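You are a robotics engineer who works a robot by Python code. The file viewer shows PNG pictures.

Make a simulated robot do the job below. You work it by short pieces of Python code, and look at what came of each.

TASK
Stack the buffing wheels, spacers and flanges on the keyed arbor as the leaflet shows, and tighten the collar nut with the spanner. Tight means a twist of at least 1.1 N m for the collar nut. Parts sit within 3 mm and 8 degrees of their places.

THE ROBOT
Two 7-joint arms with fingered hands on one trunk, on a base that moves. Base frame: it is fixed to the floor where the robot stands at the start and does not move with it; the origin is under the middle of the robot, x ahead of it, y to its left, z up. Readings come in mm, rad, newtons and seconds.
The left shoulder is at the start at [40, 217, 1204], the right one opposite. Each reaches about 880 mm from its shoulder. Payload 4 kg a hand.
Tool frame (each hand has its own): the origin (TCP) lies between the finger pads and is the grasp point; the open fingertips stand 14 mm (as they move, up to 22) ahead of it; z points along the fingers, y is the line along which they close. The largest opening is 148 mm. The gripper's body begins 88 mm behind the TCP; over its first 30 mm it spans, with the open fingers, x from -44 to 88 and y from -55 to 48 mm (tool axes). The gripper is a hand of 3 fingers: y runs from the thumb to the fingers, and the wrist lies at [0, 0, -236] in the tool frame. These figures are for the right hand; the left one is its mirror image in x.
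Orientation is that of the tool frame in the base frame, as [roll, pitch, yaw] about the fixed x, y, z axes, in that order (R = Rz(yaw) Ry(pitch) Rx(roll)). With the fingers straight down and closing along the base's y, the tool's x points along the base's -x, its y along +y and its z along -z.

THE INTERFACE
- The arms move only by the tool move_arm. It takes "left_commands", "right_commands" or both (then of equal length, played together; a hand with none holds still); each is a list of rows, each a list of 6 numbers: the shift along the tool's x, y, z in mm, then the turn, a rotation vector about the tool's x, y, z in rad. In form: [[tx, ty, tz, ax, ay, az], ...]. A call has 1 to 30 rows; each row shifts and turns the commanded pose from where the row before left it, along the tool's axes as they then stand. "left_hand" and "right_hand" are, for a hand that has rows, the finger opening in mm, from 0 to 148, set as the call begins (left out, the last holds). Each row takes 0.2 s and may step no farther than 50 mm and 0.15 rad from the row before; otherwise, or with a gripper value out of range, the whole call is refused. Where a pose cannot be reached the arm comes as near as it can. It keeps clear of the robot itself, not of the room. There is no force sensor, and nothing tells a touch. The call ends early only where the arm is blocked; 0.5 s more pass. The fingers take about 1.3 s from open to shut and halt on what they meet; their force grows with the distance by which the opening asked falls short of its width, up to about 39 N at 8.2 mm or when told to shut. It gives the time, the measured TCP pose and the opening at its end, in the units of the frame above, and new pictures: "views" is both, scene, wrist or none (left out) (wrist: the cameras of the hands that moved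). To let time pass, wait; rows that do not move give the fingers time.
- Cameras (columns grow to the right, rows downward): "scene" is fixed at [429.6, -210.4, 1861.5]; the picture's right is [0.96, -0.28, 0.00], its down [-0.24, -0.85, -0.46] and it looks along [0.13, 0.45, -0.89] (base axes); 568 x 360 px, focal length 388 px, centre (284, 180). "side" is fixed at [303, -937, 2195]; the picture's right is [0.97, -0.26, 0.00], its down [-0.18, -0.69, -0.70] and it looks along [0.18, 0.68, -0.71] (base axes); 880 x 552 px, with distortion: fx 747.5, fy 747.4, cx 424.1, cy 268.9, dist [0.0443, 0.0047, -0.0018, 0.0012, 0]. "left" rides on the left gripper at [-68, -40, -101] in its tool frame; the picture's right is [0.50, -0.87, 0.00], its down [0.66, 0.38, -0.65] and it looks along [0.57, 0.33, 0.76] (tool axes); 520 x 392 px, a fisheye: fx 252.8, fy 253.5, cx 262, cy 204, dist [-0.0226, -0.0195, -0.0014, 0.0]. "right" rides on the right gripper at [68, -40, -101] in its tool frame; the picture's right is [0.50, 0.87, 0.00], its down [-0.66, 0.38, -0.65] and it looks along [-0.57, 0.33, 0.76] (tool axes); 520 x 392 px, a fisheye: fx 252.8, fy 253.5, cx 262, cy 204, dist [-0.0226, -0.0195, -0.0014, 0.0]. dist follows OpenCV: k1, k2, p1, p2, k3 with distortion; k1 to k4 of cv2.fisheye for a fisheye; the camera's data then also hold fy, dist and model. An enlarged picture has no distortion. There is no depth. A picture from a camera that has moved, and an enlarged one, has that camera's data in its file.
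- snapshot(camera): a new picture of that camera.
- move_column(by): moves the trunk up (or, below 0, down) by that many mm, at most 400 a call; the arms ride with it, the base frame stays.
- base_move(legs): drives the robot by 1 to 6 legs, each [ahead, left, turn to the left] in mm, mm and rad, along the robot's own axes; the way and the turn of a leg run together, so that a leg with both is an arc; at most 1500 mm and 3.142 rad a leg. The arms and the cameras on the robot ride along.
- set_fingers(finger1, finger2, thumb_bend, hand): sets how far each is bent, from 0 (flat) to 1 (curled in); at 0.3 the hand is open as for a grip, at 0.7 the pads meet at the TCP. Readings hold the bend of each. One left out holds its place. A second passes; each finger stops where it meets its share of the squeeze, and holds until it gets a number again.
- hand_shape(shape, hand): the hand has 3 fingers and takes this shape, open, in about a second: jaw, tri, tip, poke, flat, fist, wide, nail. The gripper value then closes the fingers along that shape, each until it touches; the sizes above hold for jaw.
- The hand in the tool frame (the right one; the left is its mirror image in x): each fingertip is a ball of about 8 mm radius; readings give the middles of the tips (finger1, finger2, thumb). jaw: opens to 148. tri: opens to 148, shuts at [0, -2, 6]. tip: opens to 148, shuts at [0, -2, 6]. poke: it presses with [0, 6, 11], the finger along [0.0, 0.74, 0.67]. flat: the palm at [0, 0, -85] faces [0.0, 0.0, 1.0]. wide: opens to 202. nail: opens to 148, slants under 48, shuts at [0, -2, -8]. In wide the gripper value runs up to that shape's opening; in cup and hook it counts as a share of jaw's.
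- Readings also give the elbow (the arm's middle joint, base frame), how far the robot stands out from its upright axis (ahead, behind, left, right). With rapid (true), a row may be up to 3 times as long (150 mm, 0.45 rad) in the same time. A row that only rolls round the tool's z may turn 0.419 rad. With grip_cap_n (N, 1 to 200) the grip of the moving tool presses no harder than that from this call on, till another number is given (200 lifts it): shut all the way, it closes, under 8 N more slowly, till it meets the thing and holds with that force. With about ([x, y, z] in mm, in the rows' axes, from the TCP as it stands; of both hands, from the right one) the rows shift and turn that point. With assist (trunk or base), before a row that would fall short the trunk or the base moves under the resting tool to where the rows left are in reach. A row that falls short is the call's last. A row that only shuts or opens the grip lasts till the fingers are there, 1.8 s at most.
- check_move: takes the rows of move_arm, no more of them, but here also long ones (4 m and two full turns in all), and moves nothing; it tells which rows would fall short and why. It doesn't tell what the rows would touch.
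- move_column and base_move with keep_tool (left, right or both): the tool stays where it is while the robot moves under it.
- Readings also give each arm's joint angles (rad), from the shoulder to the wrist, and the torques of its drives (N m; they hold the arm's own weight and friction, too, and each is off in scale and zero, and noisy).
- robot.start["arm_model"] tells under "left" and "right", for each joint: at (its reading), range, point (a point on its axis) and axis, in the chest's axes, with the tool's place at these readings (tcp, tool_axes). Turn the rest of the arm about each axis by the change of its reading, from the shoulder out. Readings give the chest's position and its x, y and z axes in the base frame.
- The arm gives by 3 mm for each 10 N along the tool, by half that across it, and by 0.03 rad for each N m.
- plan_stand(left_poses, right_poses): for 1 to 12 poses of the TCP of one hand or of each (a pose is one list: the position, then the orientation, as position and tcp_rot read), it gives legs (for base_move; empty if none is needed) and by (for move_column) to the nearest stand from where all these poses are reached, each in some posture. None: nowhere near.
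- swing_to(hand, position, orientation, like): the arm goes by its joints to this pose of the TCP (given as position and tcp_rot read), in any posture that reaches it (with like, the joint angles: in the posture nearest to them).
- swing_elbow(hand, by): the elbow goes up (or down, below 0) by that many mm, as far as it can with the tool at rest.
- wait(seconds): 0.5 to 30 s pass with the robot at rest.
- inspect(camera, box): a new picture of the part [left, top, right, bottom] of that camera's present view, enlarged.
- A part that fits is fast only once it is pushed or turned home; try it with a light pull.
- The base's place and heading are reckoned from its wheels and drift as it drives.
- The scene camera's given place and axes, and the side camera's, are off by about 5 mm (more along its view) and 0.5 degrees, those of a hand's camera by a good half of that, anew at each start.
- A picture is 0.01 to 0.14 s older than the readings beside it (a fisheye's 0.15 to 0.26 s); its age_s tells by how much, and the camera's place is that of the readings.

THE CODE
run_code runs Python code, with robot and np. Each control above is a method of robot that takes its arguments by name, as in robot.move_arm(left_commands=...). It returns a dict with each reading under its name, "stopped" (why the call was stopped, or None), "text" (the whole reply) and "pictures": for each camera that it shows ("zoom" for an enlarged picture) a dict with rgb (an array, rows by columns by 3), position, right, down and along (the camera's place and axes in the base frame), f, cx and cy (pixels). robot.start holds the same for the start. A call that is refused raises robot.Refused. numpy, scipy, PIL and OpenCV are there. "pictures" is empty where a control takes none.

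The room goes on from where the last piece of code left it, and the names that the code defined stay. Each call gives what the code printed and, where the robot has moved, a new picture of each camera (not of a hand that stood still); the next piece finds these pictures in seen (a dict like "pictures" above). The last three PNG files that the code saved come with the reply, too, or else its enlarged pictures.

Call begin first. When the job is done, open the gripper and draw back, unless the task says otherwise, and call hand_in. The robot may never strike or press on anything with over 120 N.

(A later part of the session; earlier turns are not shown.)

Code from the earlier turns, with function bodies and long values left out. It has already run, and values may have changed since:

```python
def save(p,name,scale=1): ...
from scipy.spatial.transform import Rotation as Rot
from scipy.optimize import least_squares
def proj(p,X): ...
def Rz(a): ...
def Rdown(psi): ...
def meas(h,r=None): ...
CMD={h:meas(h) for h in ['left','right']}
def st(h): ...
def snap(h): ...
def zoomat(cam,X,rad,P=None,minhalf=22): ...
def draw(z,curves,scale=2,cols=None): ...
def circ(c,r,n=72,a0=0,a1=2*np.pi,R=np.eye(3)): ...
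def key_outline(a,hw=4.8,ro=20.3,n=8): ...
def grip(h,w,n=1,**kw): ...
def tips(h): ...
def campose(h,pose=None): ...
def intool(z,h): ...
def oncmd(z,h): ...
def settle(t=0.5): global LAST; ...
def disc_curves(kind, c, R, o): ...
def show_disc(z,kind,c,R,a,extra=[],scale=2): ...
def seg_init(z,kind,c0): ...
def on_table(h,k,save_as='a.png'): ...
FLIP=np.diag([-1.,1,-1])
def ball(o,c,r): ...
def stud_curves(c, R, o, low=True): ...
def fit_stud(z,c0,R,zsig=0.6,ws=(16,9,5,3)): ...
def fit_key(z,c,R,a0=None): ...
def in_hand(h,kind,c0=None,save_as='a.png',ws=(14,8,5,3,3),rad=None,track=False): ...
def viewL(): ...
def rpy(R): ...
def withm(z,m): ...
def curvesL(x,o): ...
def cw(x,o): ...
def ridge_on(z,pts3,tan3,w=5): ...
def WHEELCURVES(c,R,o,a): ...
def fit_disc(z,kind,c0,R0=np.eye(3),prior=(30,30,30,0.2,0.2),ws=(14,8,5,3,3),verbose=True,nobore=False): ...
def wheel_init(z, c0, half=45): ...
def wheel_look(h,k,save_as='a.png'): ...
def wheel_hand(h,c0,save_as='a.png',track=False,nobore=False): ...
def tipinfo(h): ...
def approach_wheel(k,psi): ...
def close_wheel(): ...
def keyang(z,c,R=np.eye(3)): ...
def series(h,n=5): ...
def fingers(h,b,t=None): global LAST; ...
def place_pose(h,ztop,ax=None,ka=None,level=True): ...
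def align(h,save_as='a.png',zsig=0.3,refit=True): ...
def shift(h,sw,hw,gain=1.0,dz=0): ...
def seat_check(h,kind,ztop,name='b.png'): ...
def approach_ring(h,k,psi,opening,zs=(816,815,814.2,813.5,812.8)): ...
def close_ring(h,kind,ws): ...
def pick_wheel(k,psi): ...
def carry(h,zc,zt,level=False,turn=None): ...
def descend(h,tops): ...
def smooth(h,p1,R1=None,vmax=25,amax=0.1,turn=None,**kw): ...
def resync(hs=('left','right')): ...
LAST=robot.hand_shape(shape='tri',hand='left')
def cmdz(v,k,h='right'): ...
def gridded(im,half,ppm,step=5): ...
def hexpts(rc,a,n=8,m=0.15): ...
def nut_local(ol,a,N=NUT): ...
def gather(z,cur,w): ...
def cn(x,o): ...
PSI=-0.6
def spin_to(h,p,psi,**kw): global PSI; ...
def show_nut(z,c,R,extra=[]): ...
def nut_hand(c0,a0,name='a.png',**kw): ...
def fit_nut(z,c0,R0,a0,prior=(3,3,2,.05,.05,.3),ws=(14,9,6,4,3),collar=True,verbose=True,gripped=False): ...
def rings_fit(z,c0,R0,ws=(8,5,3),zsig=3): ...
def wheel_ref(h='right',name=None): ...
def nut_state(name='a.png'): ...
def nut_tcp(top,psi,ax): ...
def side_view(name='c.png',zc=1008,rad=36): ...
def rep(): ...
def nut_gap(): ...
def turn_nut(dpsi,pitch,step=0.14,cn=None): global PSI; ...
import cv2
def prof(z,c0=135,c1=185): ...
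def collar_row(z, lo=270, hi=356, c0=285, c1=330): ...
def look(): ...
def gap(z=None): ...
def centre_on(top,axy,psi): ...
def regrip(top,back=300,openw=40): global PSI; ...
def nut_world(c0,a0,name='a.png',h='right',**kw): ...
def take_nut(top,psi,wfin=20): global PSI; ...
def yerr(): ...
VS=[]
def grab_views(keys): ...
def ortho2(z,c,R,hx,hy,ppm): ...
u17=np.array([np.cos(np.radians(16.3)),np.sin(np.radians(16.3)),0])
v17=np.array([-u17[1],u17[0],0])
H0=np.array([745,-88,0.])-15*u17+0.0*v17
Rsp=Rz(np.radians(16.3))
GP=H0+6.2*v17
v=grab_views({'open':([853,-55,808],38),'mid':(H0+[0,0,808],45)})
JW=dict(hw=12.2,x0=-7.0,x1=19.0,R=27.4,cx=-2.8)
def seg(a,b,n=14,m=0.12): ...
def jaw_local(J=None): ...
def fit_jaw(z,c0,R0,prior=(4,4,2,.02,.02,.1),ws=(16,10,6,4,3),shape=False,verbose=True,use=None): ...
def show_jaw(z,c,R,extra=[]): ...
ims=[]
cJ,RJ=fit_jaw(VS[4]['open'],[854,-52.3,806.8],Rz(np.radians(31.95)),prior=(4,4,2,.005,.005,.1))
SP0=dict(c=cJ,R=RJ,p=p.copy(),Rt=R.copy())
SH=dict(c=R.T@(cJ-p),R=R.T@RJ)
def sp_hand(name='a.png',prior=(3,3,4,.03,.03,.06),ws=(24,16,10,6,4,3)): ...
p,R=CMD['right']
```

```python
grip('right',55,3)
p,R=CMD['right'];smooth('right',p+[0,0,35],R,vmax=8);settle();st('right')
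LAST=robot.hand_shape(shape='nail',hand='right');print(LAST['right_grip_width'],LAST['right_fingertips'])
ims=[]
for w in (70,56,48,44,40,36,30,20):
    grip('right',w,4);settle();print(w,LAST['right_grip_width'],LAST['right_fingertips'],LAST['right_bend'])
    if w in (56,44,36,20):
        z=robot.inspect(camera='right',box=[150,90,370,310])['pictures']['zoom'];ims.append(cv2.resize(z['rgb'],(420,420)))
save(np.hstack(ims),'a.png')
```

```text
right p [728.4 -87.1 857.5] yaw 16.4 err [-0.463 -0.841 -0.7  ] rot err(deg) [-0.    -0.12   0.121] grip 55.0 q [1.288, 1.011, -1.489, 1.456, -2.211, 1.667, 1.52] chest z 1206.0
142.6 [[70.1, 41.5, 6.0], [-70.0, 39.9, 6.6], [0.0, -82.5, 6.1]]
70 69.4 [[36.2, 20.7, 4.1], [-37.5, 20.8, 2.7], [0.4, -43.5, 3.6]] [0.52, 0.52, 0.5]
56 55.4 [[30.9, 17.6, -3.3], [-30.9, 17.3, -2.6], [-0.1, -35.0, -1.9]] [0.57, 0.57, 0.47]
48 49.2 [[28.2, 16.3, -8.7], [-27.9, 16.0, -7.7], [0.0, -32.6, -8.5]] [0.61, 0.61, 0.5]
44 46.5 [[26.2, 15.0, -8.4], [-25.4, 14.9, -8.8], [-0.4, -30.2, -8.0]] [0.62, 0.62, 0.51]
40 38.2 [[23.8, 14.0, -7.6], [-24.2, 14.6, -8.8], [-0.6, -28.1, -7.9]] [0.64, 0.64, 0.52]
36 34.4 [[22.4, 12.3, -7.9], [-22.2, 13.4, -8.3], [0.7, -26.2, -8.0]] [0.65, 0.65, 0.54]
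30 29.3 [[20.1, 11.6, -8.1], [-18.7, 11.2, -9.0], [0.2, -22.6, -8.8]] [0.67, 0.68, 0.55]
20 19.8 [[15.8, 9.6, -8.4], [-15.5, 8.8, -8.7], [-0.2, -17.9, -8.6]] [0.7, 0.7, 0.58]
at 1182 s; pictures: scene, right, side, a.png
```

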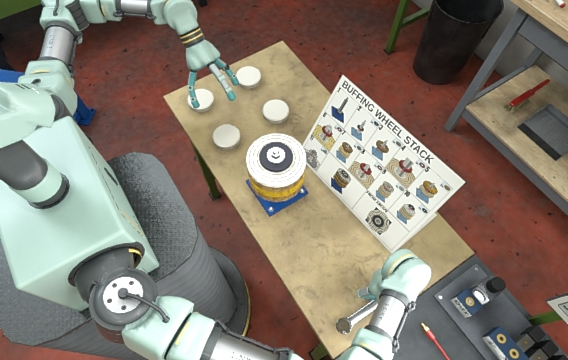

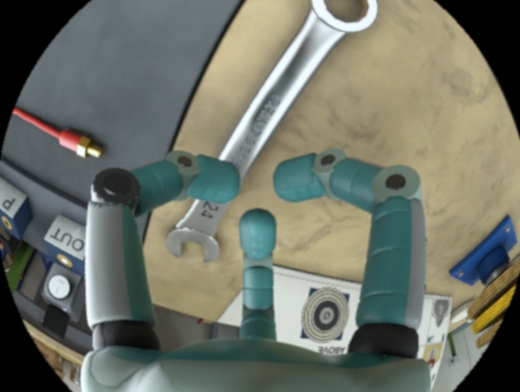

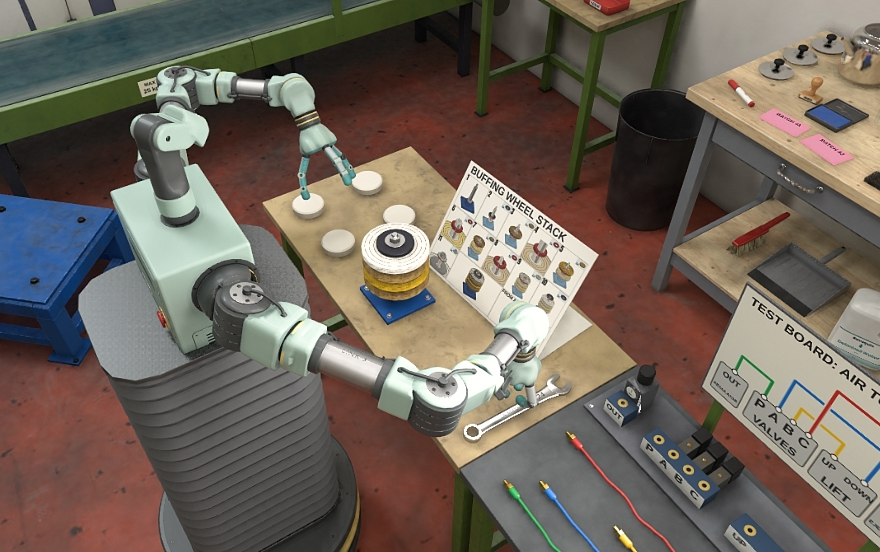

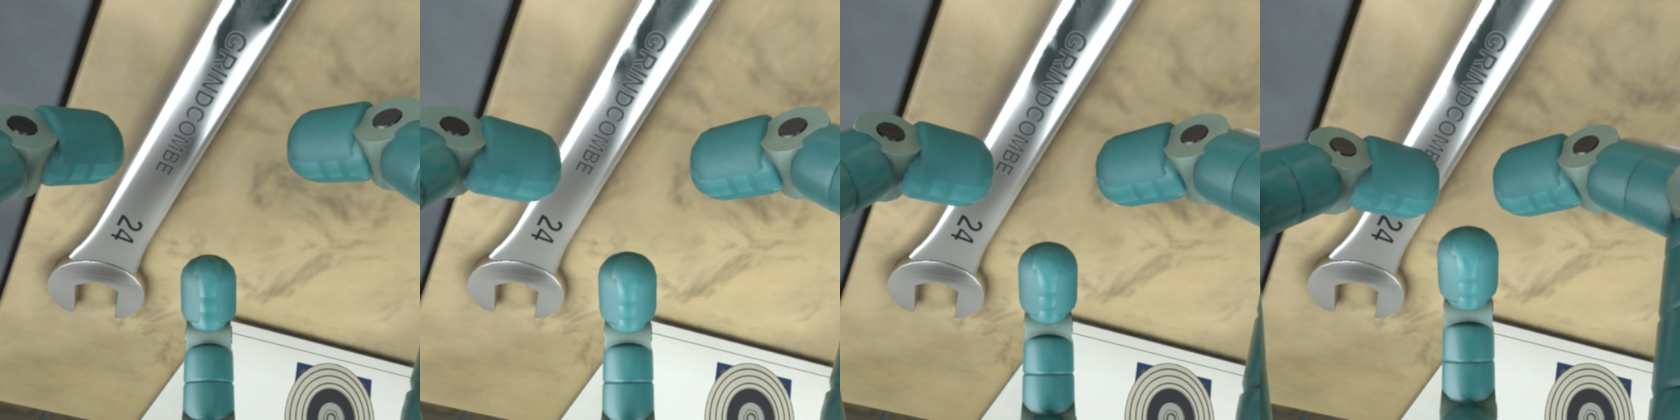

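```python
grip('right',48,4)
smooth('right',H0+7.5*v17+[0,0,825],Rdown(PSI),vmax=8);settle();st('right')
z=oncmd(zoomat('right',H0+[0,0,807],45,oncmd(snap('right'),'right')),'right')
save(ortho2(z,H0+[0,0,807.5],Rsp,50,40,8),'a.png')
GP=H0+7.5*v17
for zz in (815,810,807,805,803.5,802,800.5,799):
    smooth('right',GP+[0,0,zz],Rdown(PSI),vmax=2);settle();e=meas('right')[0]-CMD['right'][0]
    print(zz,e,LAST['right_fingertips'],LAST['right_joint torques'])
    if e[2]>1.3 or LAST['right_joint torques'][0]<11.5: break
z=oncmd(zoomat('right',H0+[0,0,807],45,oncmd(snap('right'),'right')),'right');save(z['rgb'],'b.png',1.5)
```

```text
right p [729.4 -84.3 825.6] yaw 16.4 err [0.902 0.711 0.6  ] rot err(deg) [-0.    -0.12   0.121] grip 48.8 q [1.218, 0.984, -1.478, 1.412, -2.211, 1.593, 1.539] chest z 1206.0
815 [ 1.202 -1.289  0.7  ] [[27.7, 16.2, -7.9], [-27.5, 16.1, -8.1], [0.4, -32.8, -8.0]] [14.36, 3.83, 5.46, 1.33, 0.0, 0.0, 0.08]
810 [1.202 0.011 0.3  ] [[27.7, 16.2, -7.9], [-27.5, 16.1, -8.1], [0.4, -32.8, -8.0]] [13.8, 3.71, 5.28, 0.64, 0.03, -0.04, 0.06]
807 [ 0.402 -0.089  1.2  ] [[27.7, 16.2, -7.9], [-27.5, 16.1, -8.1], [0.4, -32.8, -8.0]] [14.11, 3.99, 5.31, 0.69, 0.03, 0.0, 0.03]
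805 [-0.898 -0.889  1.1  ] [[27.7, 16.2, -7.9], [-27.5, 16.1, -8.1], [0.4, -32.8, -8.0]] [13.81, 4.07, 5.43, 0.78, 0.0, -0.05, 0.01]
803.5 [1.602 0.511 0.2  ] [[27.7, 16.2, -7.9], [-27.5, 16.1, -8.1], [0.4, -32.8, -8.0]] [14.04, 4.44, 5.46, 0.55, -0.03, -0.06, 0.05]
802 [ 0.302  1.411 -0.9  ] [[27.7, 16.2, -7.9], [-27.5, 16.1, -8.1], [0.4, -32.8, -8.0]] [14.03, 4.17, 5.5, 0.75, 0.07, -0.07, 0.01]
800.5 [0.202 0.111 0.7  ] [[27.7, 16.2, -7.9], [-27.5, 16.1, -8.1], [0.4, -32.8, -8.0]] [13.44, 4.14, 5.02, 0.6, 0.05, -0.04, 0.06]
799 [-0.198 -0.389  1.4  ] [[27.4, 16.2, -7.8], [-28.3, 15.9, -8.6], [0.4, -32.8, -8.0]] [13.01, 4.94, 4.45, 0.68, 0.0, 0.05, 0.07]
at 1198 s; pictures: scene, right, side, a.png, b.png
```

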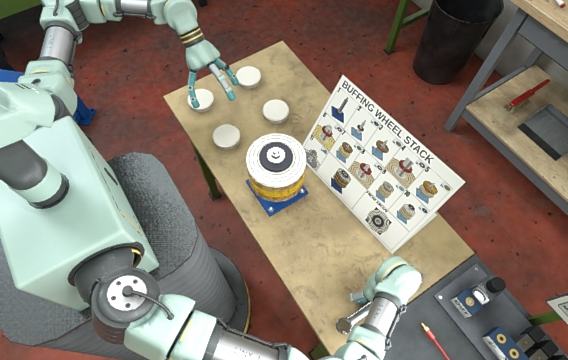

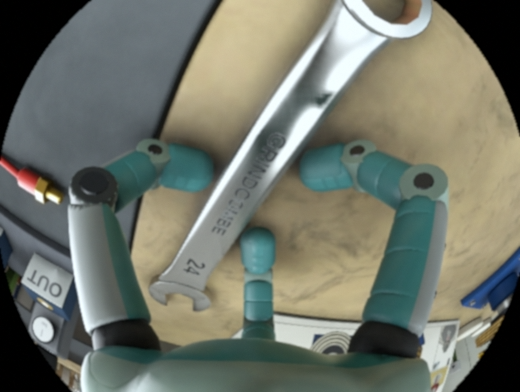

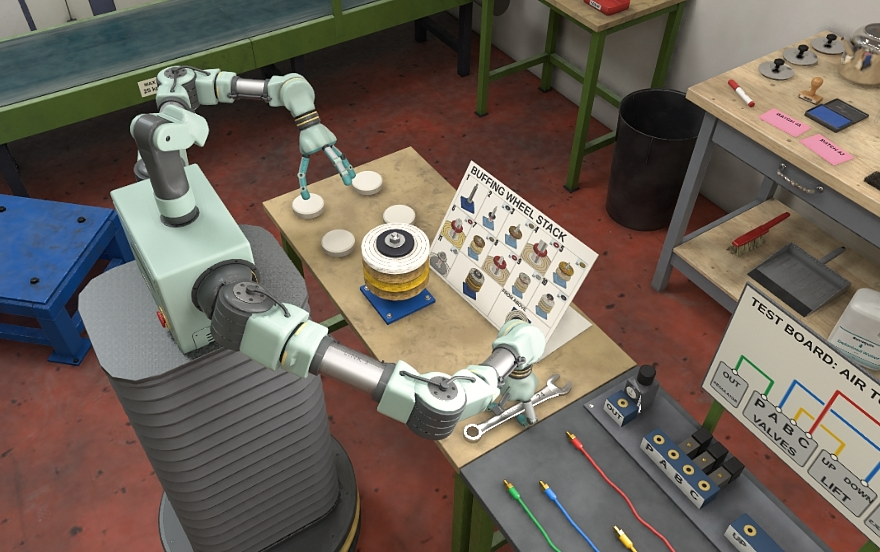

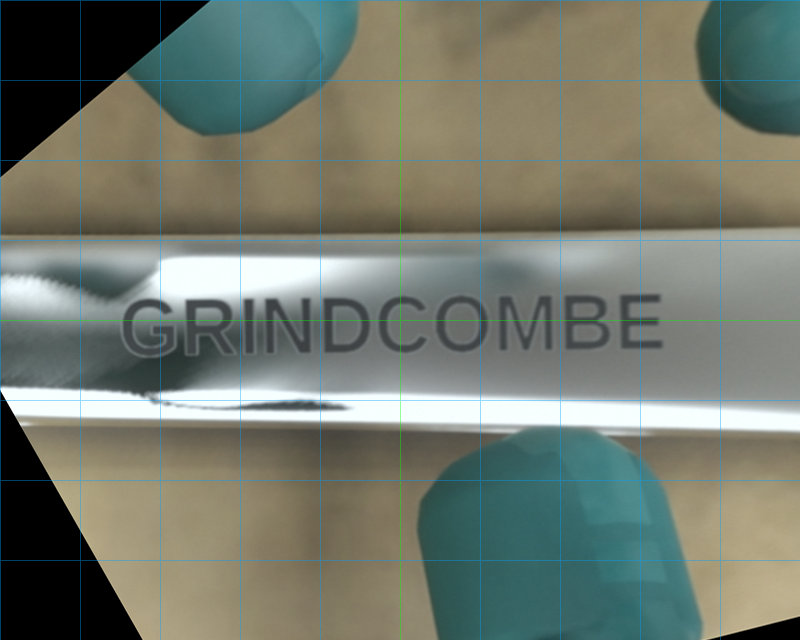

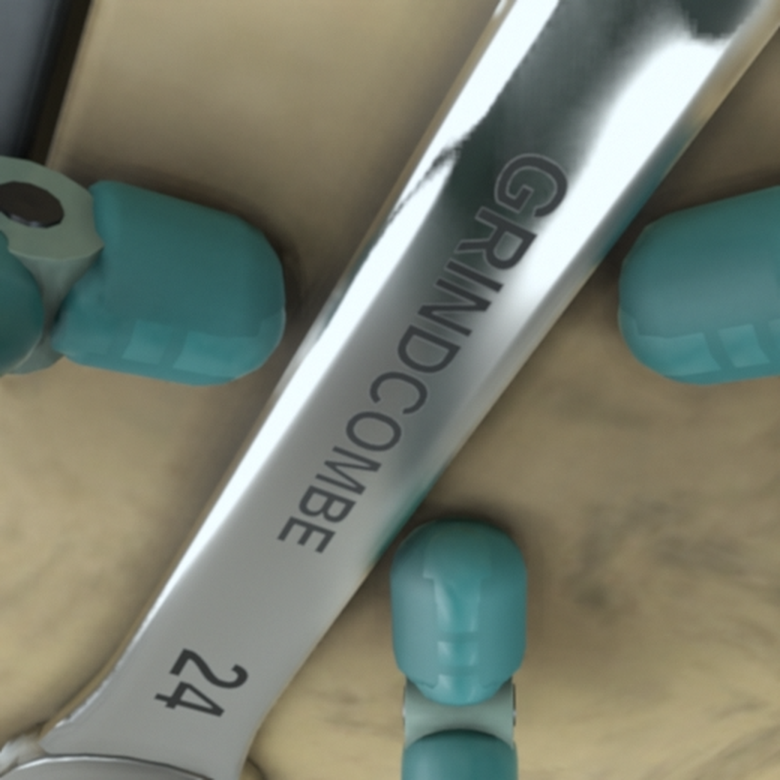

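```python
smooth('right',GP+[0,0,798.2],Rdown(PSI),vmax=2);settle();st('right');print(LAST['right_joint torques'])
p,R=meas('right');SH=dict(c=R.T@(SP0['c']-p),R=R.T@SP0['R']);sp_hand(None)
grip('right',0,1,grip_cap_n=8);settle();st('right');print(LAST['right_joint torques']);sp_hand()
z=oncmd(zoomat('right',H0+[0,0,807],45,oncmd(snap('right'),'right')),'right');save(z['rgb'],'b.png',1.5)
```

```text
right p [728.1 -85.6 800.2] yaw 16.3 err [-0.398 -0.589  2.   ] rot err(deg) [-0.    -0.12   0.006] grip 48.5 q [1.168, 0.962, -1.471, 1.37, -2.208, 1.538, 1.546] chest z 1206.0
[12.51, 4.13, 4.01, 0.1, -0.06, 0.12, 0.03]
 in-hand jaw [-130.753   -4.558   -7.1  ] roll,pitch,yaw [ 0.132  0.408 15.734] grip 48.5 [[26.8, 15.5, -8.1], [-28.3, 15.9, -8.6], [0.4, -32.8, -8.0]]
right p [729.  -85.1 800. ] yaw 16.4 err [ 0.502 -0.089  1.8  ] rot err(deg) [ 0.032 -0.229  0.12 ] grip 30.5 q [1.168, 0.962, -1.471, 1.374, -2.21, 1.536, 1.546] chest z 1205.8
[11.34, 5.2, 4.03, 0.52, -0.15, 0.26, 0.1]
 in-hand jaw [-129.603   -5.658   -6.659] roll,pitch,yaw [ 0.376  0.435 15.456] grip 30.5 [[21.9, 13.0, -8.1], [-14.3, 8.7, -7.9], [0.2, -27.9, -8.0]]
at 1201 s; pictures: scene, right, side, a.png, b.png
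```

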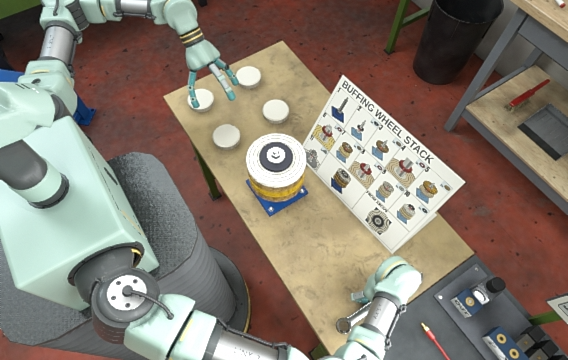

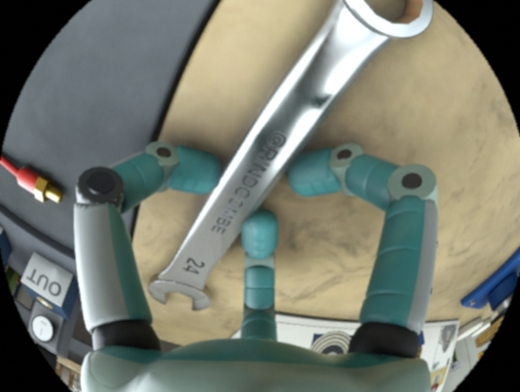

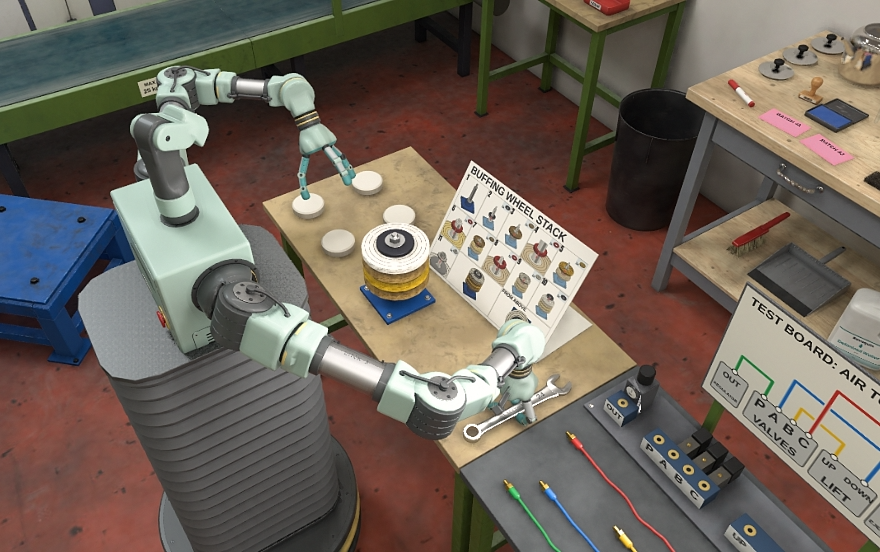

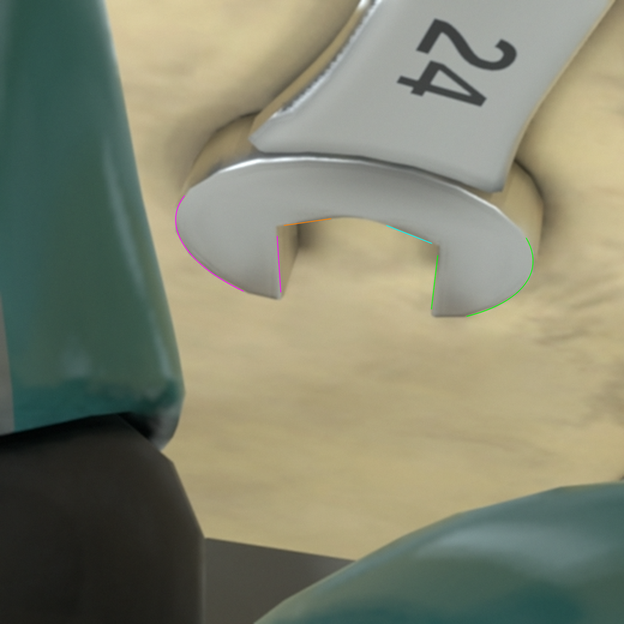

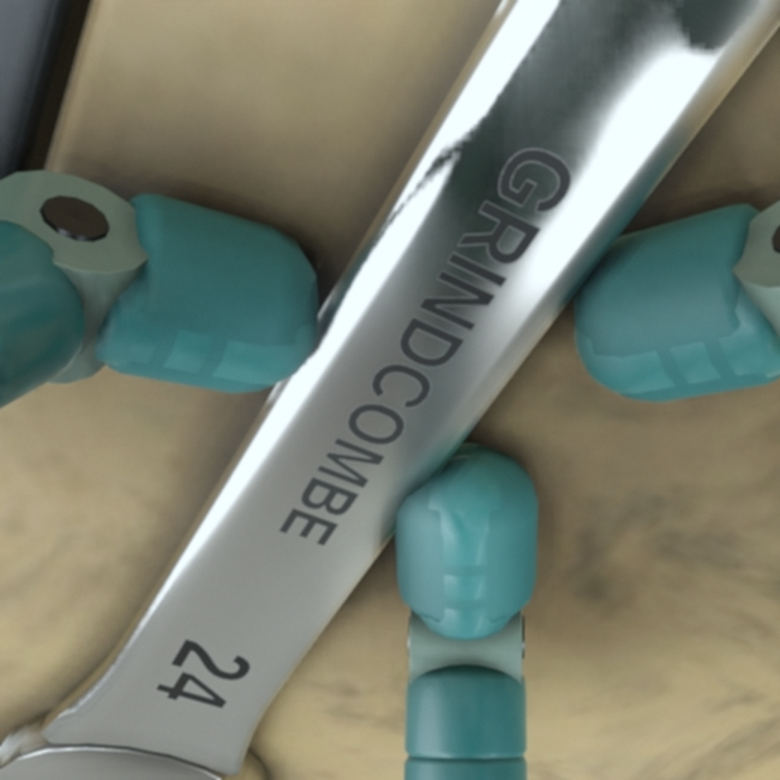

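```python
grip('right',0,2,grip_cap_n=15);settle();st('right');sp_hand(None)
p,R=CMD['right'];smooth('right',p+[0,0,5],R,vmax=2.5);settle();st('right');print(LAST['right_joint torques']);sp_hand(ws=(36,24,16,10,6,4,3))
z=oncmd(zoomat('right',H0+[0,0,807],45,oncmd(snap('right'),'right')),'right');save(z['rgb'],'b.png',1.5)
```

```text
right p [728.5 -84.6 799.7] yaw 16.3 err [0.002 0.411 1.5  ] rot err(deg) [-0.11  -0.152  0.006] grip 31.2 q [1.168, 0.962, -1.473, 1.372, -2.211, 1.538, 1.548] chest z 1205.8
 in-hand jaw [-128.143   -6.764   -7.423] roll,pitch,yaw [ 0.388  0.297 16.783] grip 31.2 [[12.2, 7.0, -13.9], [-0.9, 5.7, -11.5], [-0.8, -29.8, -8.6]]
right p [728.7 -86.  803. ] yaw 16.3 err [ 0.202 -0.989 -0.2  ] rot err(deg) [-0.017 -0.065  0.006] grip 30.4 q [1.173, 0.965, -1.471, 1.379, -2.21, 1.545, 1.546] chest z 1205.8
[15.26, 4.37, 6.04, 0.8, 0.01, -0.08, 0.03]
 in-hand jaw [-126.955   -2.007   -5.283] roll,pitch,yaw [ 0.881  1.08  18.645] grip 30.4 [[11.9, 7.3, -11.5], [-0.9, 5.7, -11.5], [-0.3, -28.8, -8.4]]
at 1204 s; pictures: scene, side, a.png, b.png
```

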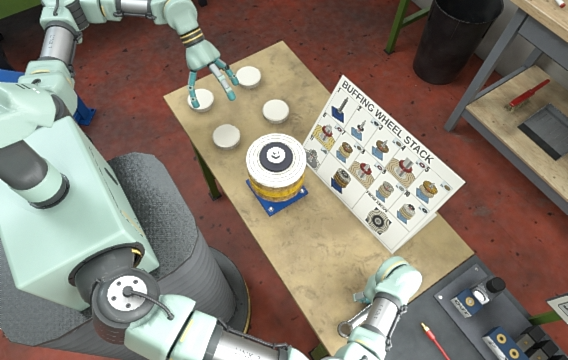

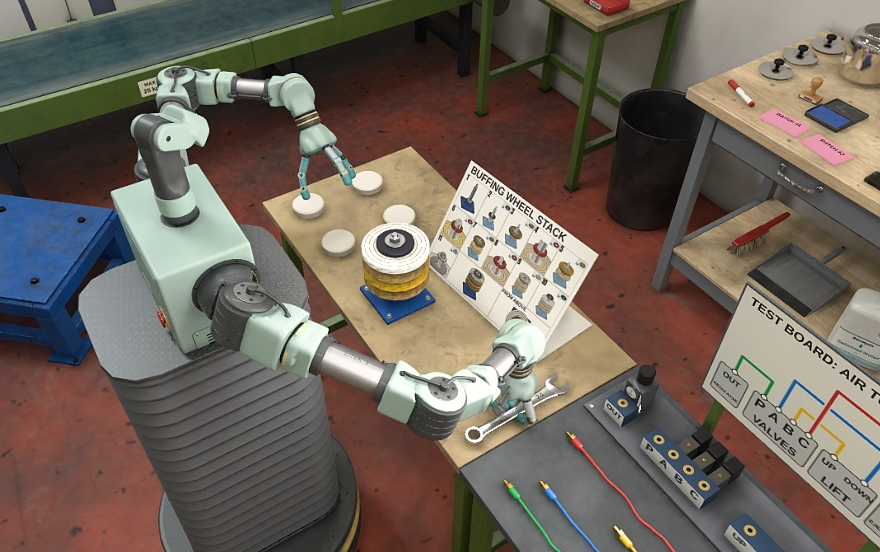

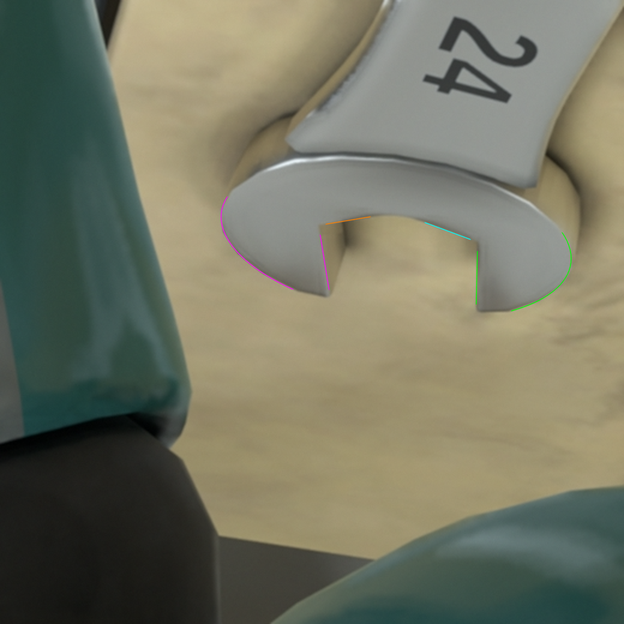

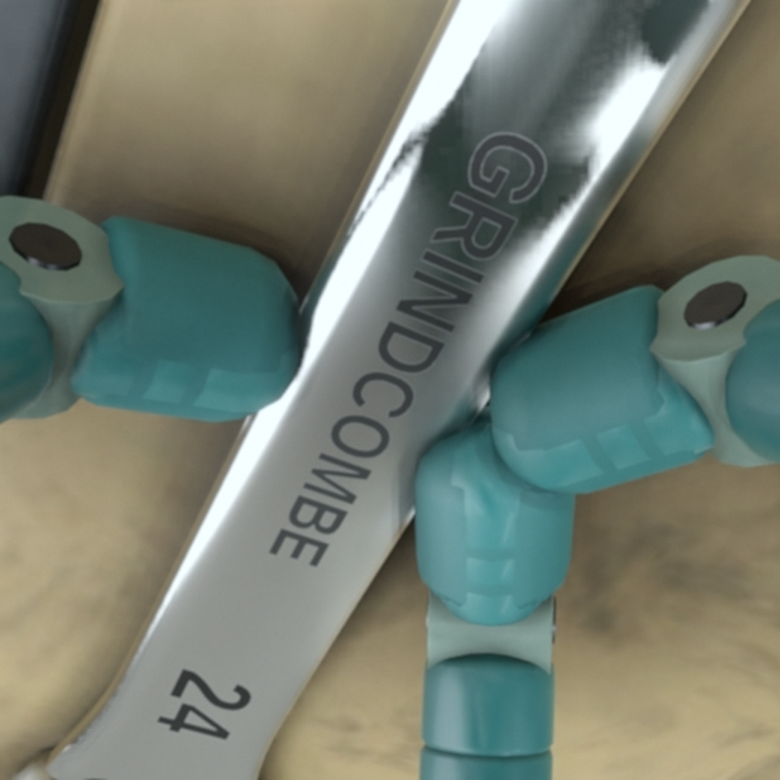

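```python
p,R=CMD['right'];smooth('right',p+[0,0,8],R,vmax=4);settle();st('right');print(LAST['right_joint torques'])
z=intool(zoomat('right',SH['c'],45,intool(snap('right'),'right')),'right');save(show_jaw(z,SH['c'],SH['R']),'a.png',0.6)
z=oncmd(zoomat('right',H0+[0,0,815],45,oncmd(snap('right'),'right')),'right');save(z['rgb'],'b.png',1.5)
z=zoomat('side',[740,-90,810],150);save(z['rgb'],'c.png')
print(LAST['right_fingertips'])
```

```text
right p [729.7 -85.1 811.7] yaw 16.4 err [ 1.202 -0.089  0.5  ] rot err(deg) [ 0.049 -0.045  0.121] grip 30.4 q [1.218, 0.974, -1.513, 1.395, -2.185, 1.548, 1.553] chest z 1204.5
[14.79, 3.84, 5.94, 0.52, -0.01, -0.11, 0.08]
[[11.9, 7.3, -11.5], [-0.9, 5.7, -11.5], [-0.3, -28.8, -8.4]]
at 1206 s; pictures: scene, right, side, a.png, b.png, c.png
```

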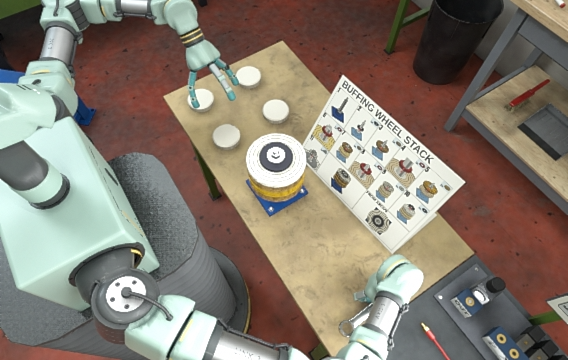

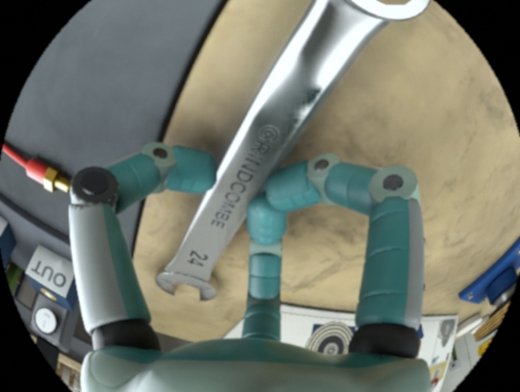

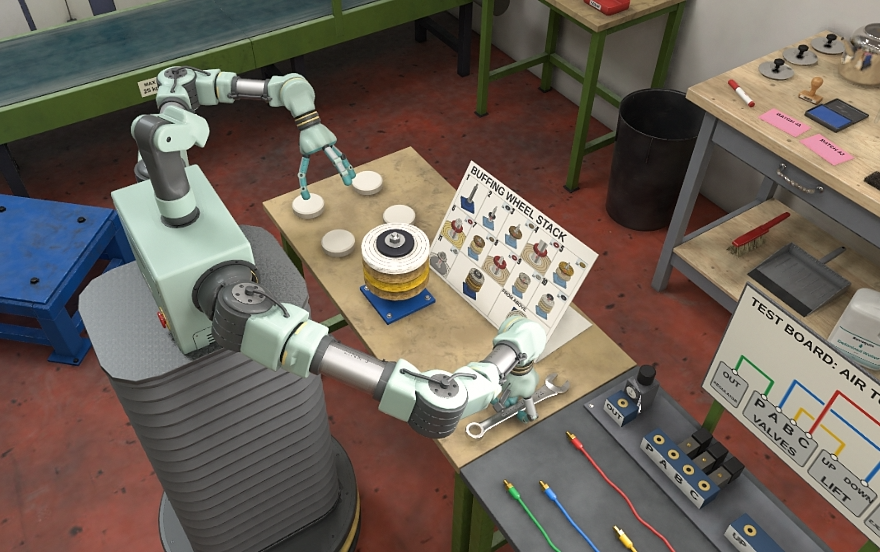

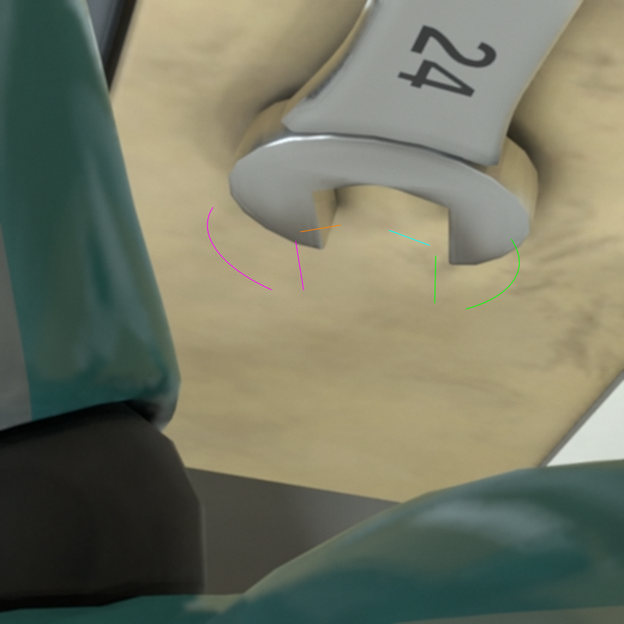

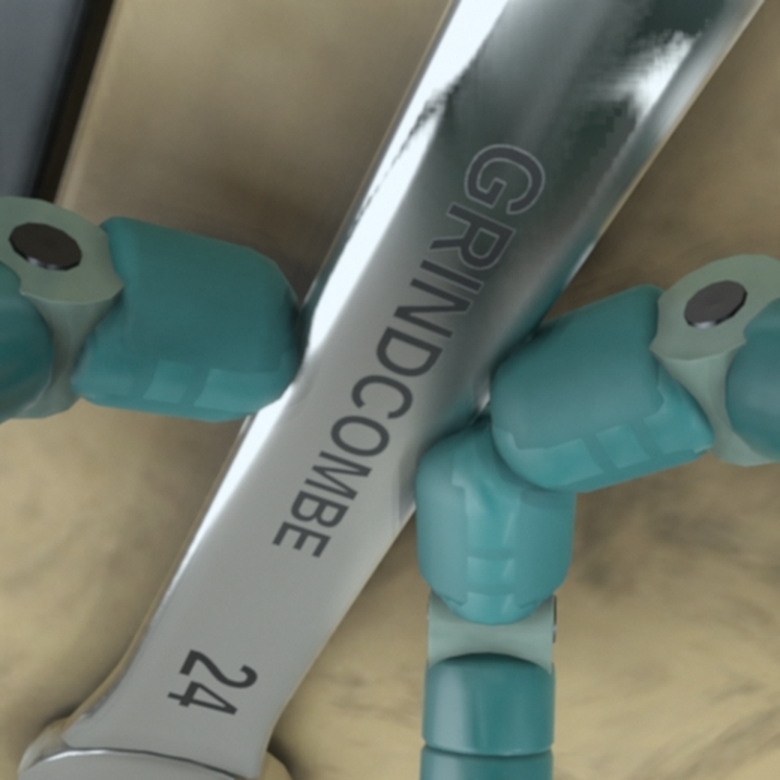

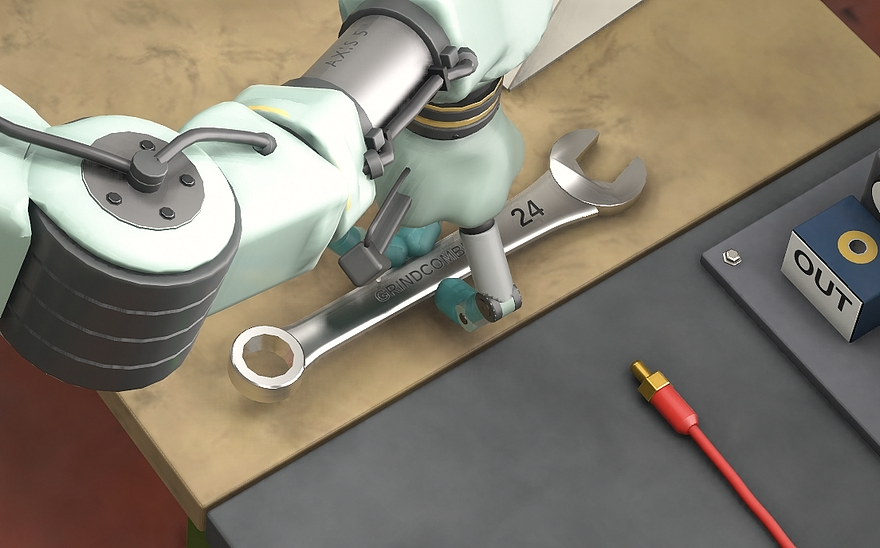

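```python
smooth('right',GP+[0,0,800],Rdown(PSI),vmax=3);settle();st('right');print(LAST['right_fingertips'])
smooth('right',GP+[0,0,798.5],Rdown(PSI),vmax=3);settle()
grip('right',36,3,grip_cap_n=15);print(LAST['right_fingertips'])
grip('right',48,3);settle();st('right');print(LAST['right_fingertips'])
smooth('right',GP+[0,0,850],Rdown(PSI),vmax=6);settle();st('right')
LAST=robot.hand_shape(shape='jaw',hand='right')
grip('right',62,4,grip_cap_n=200)
resync(('right',));settle()
v=grab_views({'open':([853,-52,808],42),'mid':(H0+[10,0,808],50)})
save(ortho2(v['full'],H0+[0,0,807.5],Rsp,160,40,4),'a.png')
```

```text
right p [729.8 -84.9 800.7] yaw 16.4 err [1.302 0.111 0.7  ] rot err(deg) [ 0.065 -0.1    0.121] grip 30.1 q [1.197, 0.963, -1.51, 1.375, -2.185, 1.524, 1.557] chest z 1204.5
[[13.0, 7.3, -11.7], [0.6, 6.8, -10.0], [-0.1, -30.2, -7.8]]
[[12.9, 8.5, -11.0], [-9.6, 7.6, -10.2], [-0.1, -29.3, -8.1]]
right p [731.3 -84.7 802.5] yaw 16.4 err [2.802 0.311 4.   ] rot err(deg) [-0.431 -0.484  0.062] grip 48.6 q [1.201, 0.96, -1.513, 1.377, -2.196, 1.529, 1.562] chest z 1204.4
[[26.7, 15.1, -7.8], [-26.9, 16.0, -8.1], [0.0, -37.1, -3.8]]
right p [729.6 -84.7 850.4] yaw 16.4 err [1.102 0.311 0.4  ] rot err(deg) [-0.023 -0.246  0.063] grip 49.0 q [1.295, 1.004, -1.517, 1.452, -2.194, 1.639, 1.538] chest z 1205.0
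right resync [-0.048  1.086  0.95 ] [-0.023 -0.246  0.063] [0.472 0.319 0.384]
at 1226 s; pictures: scene, right, side, a.png
```

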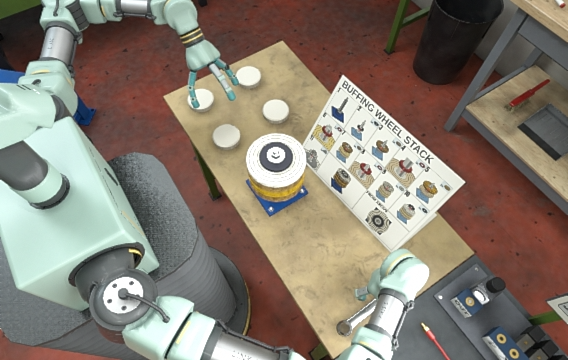

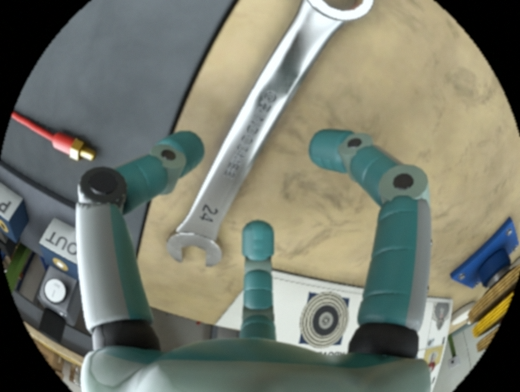

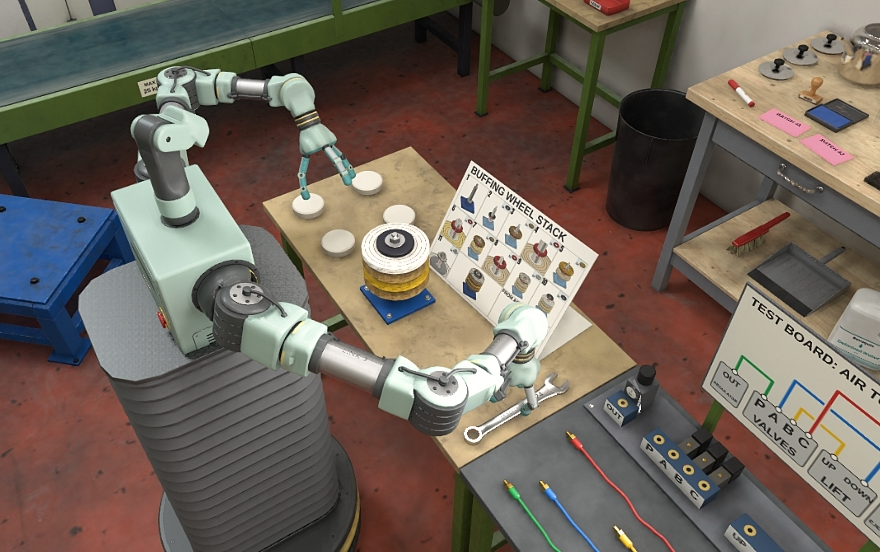

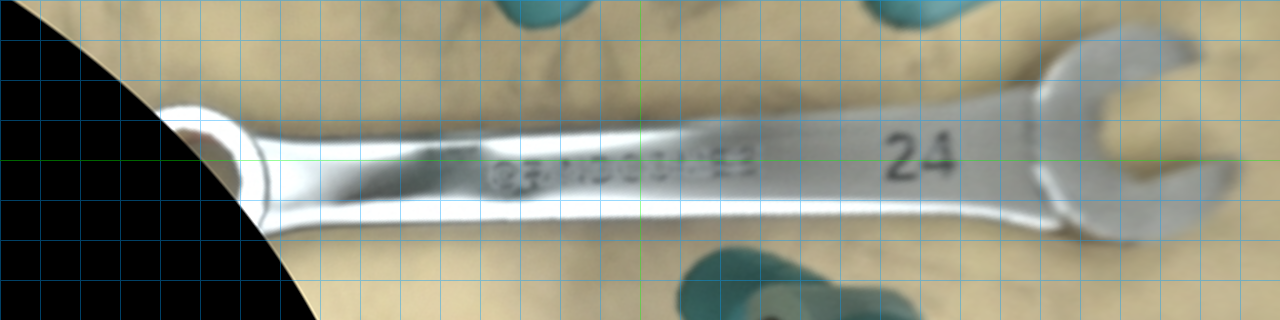

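```python
z=VS[-1]['open']
c0=H0+127.5*u17+7*v17+[0,0,806.7]
cJ,RJ=fit_jaw(z,c0,Rz(np.radians(34.5)),prior=(4,4,.3,.005,.005,.1),ws=(30,20,12,6,4,3));save(show_jaw(z,cJ,RJ),'a.png',0.6)
ha=np.arctan2(RJ[1,0],RJ[0,0])-np.radians(15.4);uh=np.array([np.cos(ha),np.sin(ha),0]);vh=np.array([-uh[1],uh[0],0])
H1=cJ*[1,1,0]-113*uh-3.75*vh
fingers('right',0.585,0.535);print(LAST['right_fingertips'],LAST['right_bend'])
GP=H1+6.0*vh
spin_to('right',GP+[0,0,828],ha,vmax=6);settle();st('right');print(LAST['right_fingertips'])
z=oncmd(zoomat('right',H1+[0,0,807],48,oncmd(snap('right'),'right')),'right')
save(ortho2(z,H1+[0,0,807.5],Rz(ha),50,40,8),'b.png')
```

```text
jaw [851.59  -48.167 807.408] drot [-0.121 -0.205 -0.018] dir 34.48 inl 107/108 
[[26.0, 14.9, 5.6], [-25.7, 15.0, 5.4], [-0.4, -38.3, 5.6]] [0.58, 0.58, 0.53]
right p [744.9 -83.4 828.8] yaw 18.8 err [ 0.836 -0.417  0.8  ] rot err(deg) [-0.107  0.206 -0.255] grip 45.3 q [1.262, 0.946, -1.517, 1.33, -2.175, 1.593, 1.45] chest z 1205.0
[[26.0, 14.9, 5.6], [-25.7, 15.0, 5.4], [-0.4, -38.3, 5.6]]
at 1229 s; pictures: scene, right, side, a.png, b.png
```

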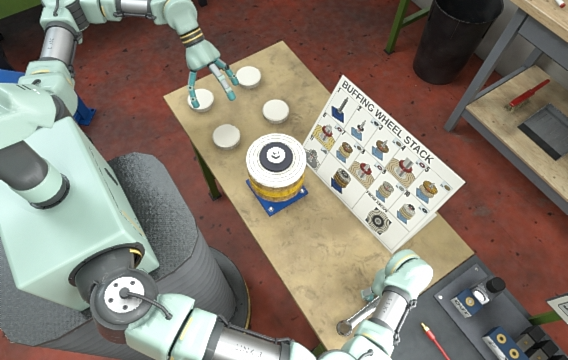

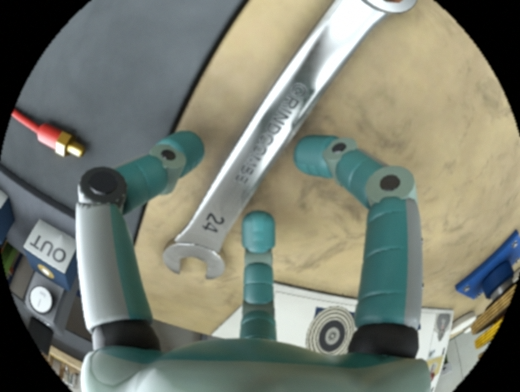

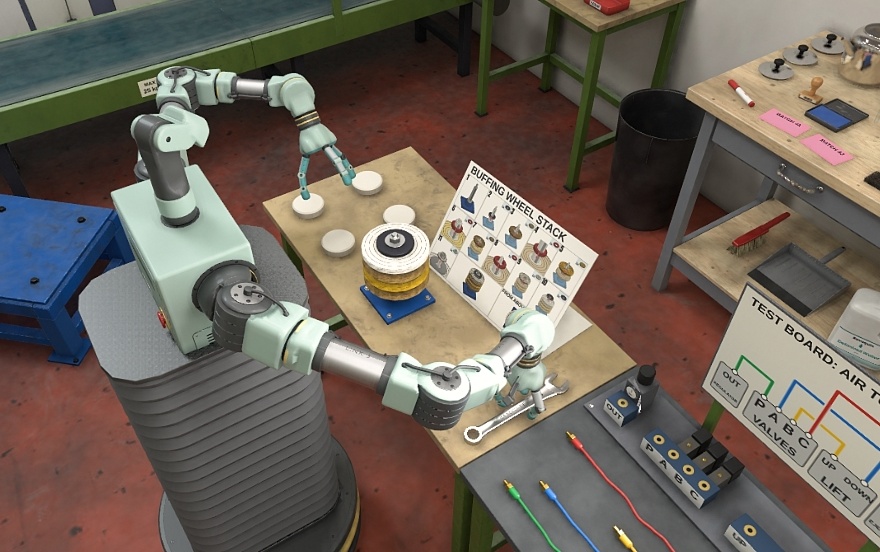

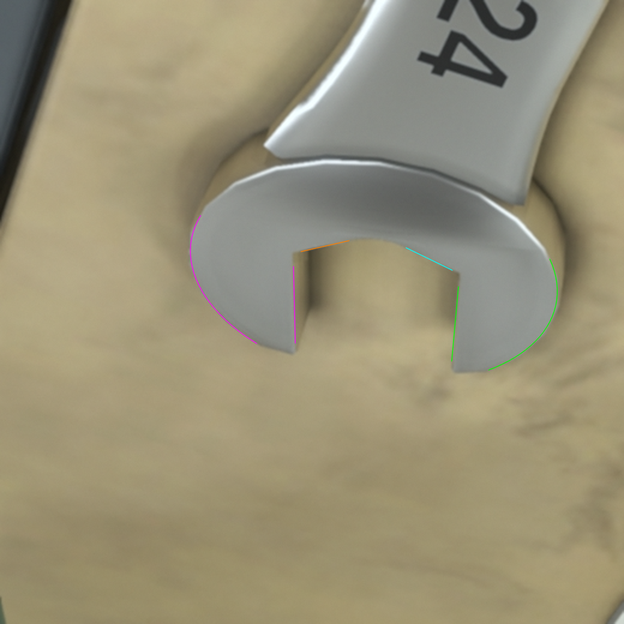

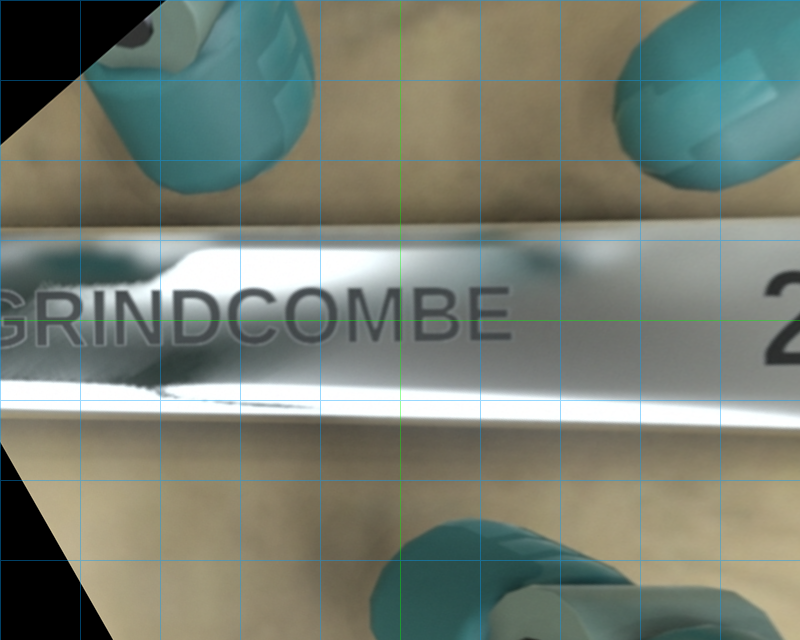

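```python
GP=H1+8.0*vh
smooth('right',GP+[0,0,819],Rdown(PSI),vmax=3);settle()
for zz in (816,814.5,813.2,812.2):
    smooth('right',GP+[0,0,zz],Rdown(PSI),vmax=1.5);settle();print(zz,meas('right')[0]-CMD['right'][0],LAST['right_fingertips'],LAST['right_joint torques'])
p,R=meas('right');SH=dict(c=R.T@(cJ-p),R=R.T@RJ);sp_hand(None)
def thumb(b):
    global LAST
    LAST=robot.set_fingers(thumb_bend=b,hand='right');print('thumb',b,LAST['right_bend'],LAST['right_fingertips'],LAST['right_joint torques'])
for b in (0.575,0.60,0.62):
    thumb(b);sp_hand(None)
z=oncmd(zoomat('right',H1+[0,0,807],45,oncmd(snap('right'),'right')),'right');save(z['rgb'],'b.png',1.5)
```

```text
816 [ 0.39  -0.107  1.2  ] [[26.0, 14.9, 5.6], [-25.7, 15.0, 5.4], [-0.4, -38.3, 5.6]] [14.22, 3.4, 5.62, 0.73, 0.01, -0.08, 0.01]
814.5 [ 0.89   0.293 -0.1  ] [[26.0, 14.9, 5.6], [-25.7, 15.0, 5.4], [-0.4, -38.3, 5.6]] [13.1, 4.34, 4.12, 0.75, -0.04, 0.06, 0.12]
813.2 [1.49  0.493 2.3  ] [[26.7, 15.1, 6.1], [-26.6, 15.5, 6.2], [-0.8, -40.3, 5.6]] [11.41, 4.05, 3.47, 0.4, -0.13, 0.04, 0.09]
812.2 [0.19  1.693 3.2  ] [[26.7, 14.4, 5.9], [-25.9, 13.6, 6.1], [0.4, -39.3, 5.6]] [10.97, 3.97, 3.37, -0.43, -0.21, -0.03, 0.06]
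 in-hand jaw [-111.123   -5.326    8.37 ] roll,pitch,yaw [-0.06   0.197 15.642] grip 44.6 [[26.7, 14.4, 5.9], [-25.9, 13.6, 6.1], [0.4, -39.3, 5.6]]
thumb 0.575 [0.59, 0.58, 0.56] [[26.4, 12.8, 5.8], [-27.0, 14.9, 6.2], [0.1, -30.0, 3.6]] [11.76, 2.71, 4.34, -0.25, -0.27, -0.57, 0.05]
 in-hand jaw [-112.451   -3.897    7.593] roll,pitch,yaw [ 0.116 -0.113 15.723] grip 35.7 [[26.4, 12.8, 5.8], [-27.0, 14.9, 6.2], [0.1, -30.0, 3.6]]
thumb 0.6 [0.58, 0.59, 0.59] [[26.1, 13.9, 6.7], [-22.5, 15.9, 5.9], [-0.2, -28.0, 6.3]] [11.36, 2.86, 3.46, 0.78, 0.02, -0.08, 0.04]
 in-hand jaw [-112.02    -2.996    7.077] roll,pitch,yaw [-0.111 -0.034 15.301] grip 34.7 [[26.1, 13.9, 6.7], [-22.5, 15.9, 5.9], [-0.2, -28.0, 6.3]]
thumb 0.62 [0.58, 0.58, 0.6] [[28.0, 12.3, 5.1], [-23.0, 20.3, 6.2], [-0.3, -27.5, 5.9]] [10.56, 3.47, 2.75, 1.12, 0.2, 0.34, -0.01]
 in-hand jaw [-110.753   -8.28     7.996] roll,pitch,yaw [ 0.059  0.168 13.733] grip 32.2 [[28.0, 12.3, 5.1], [-23.0, 20.3, 6.2], [-0.3, -27.5, 5.9]]
at 1242 s; pictures: scene, right, side, b.png
```

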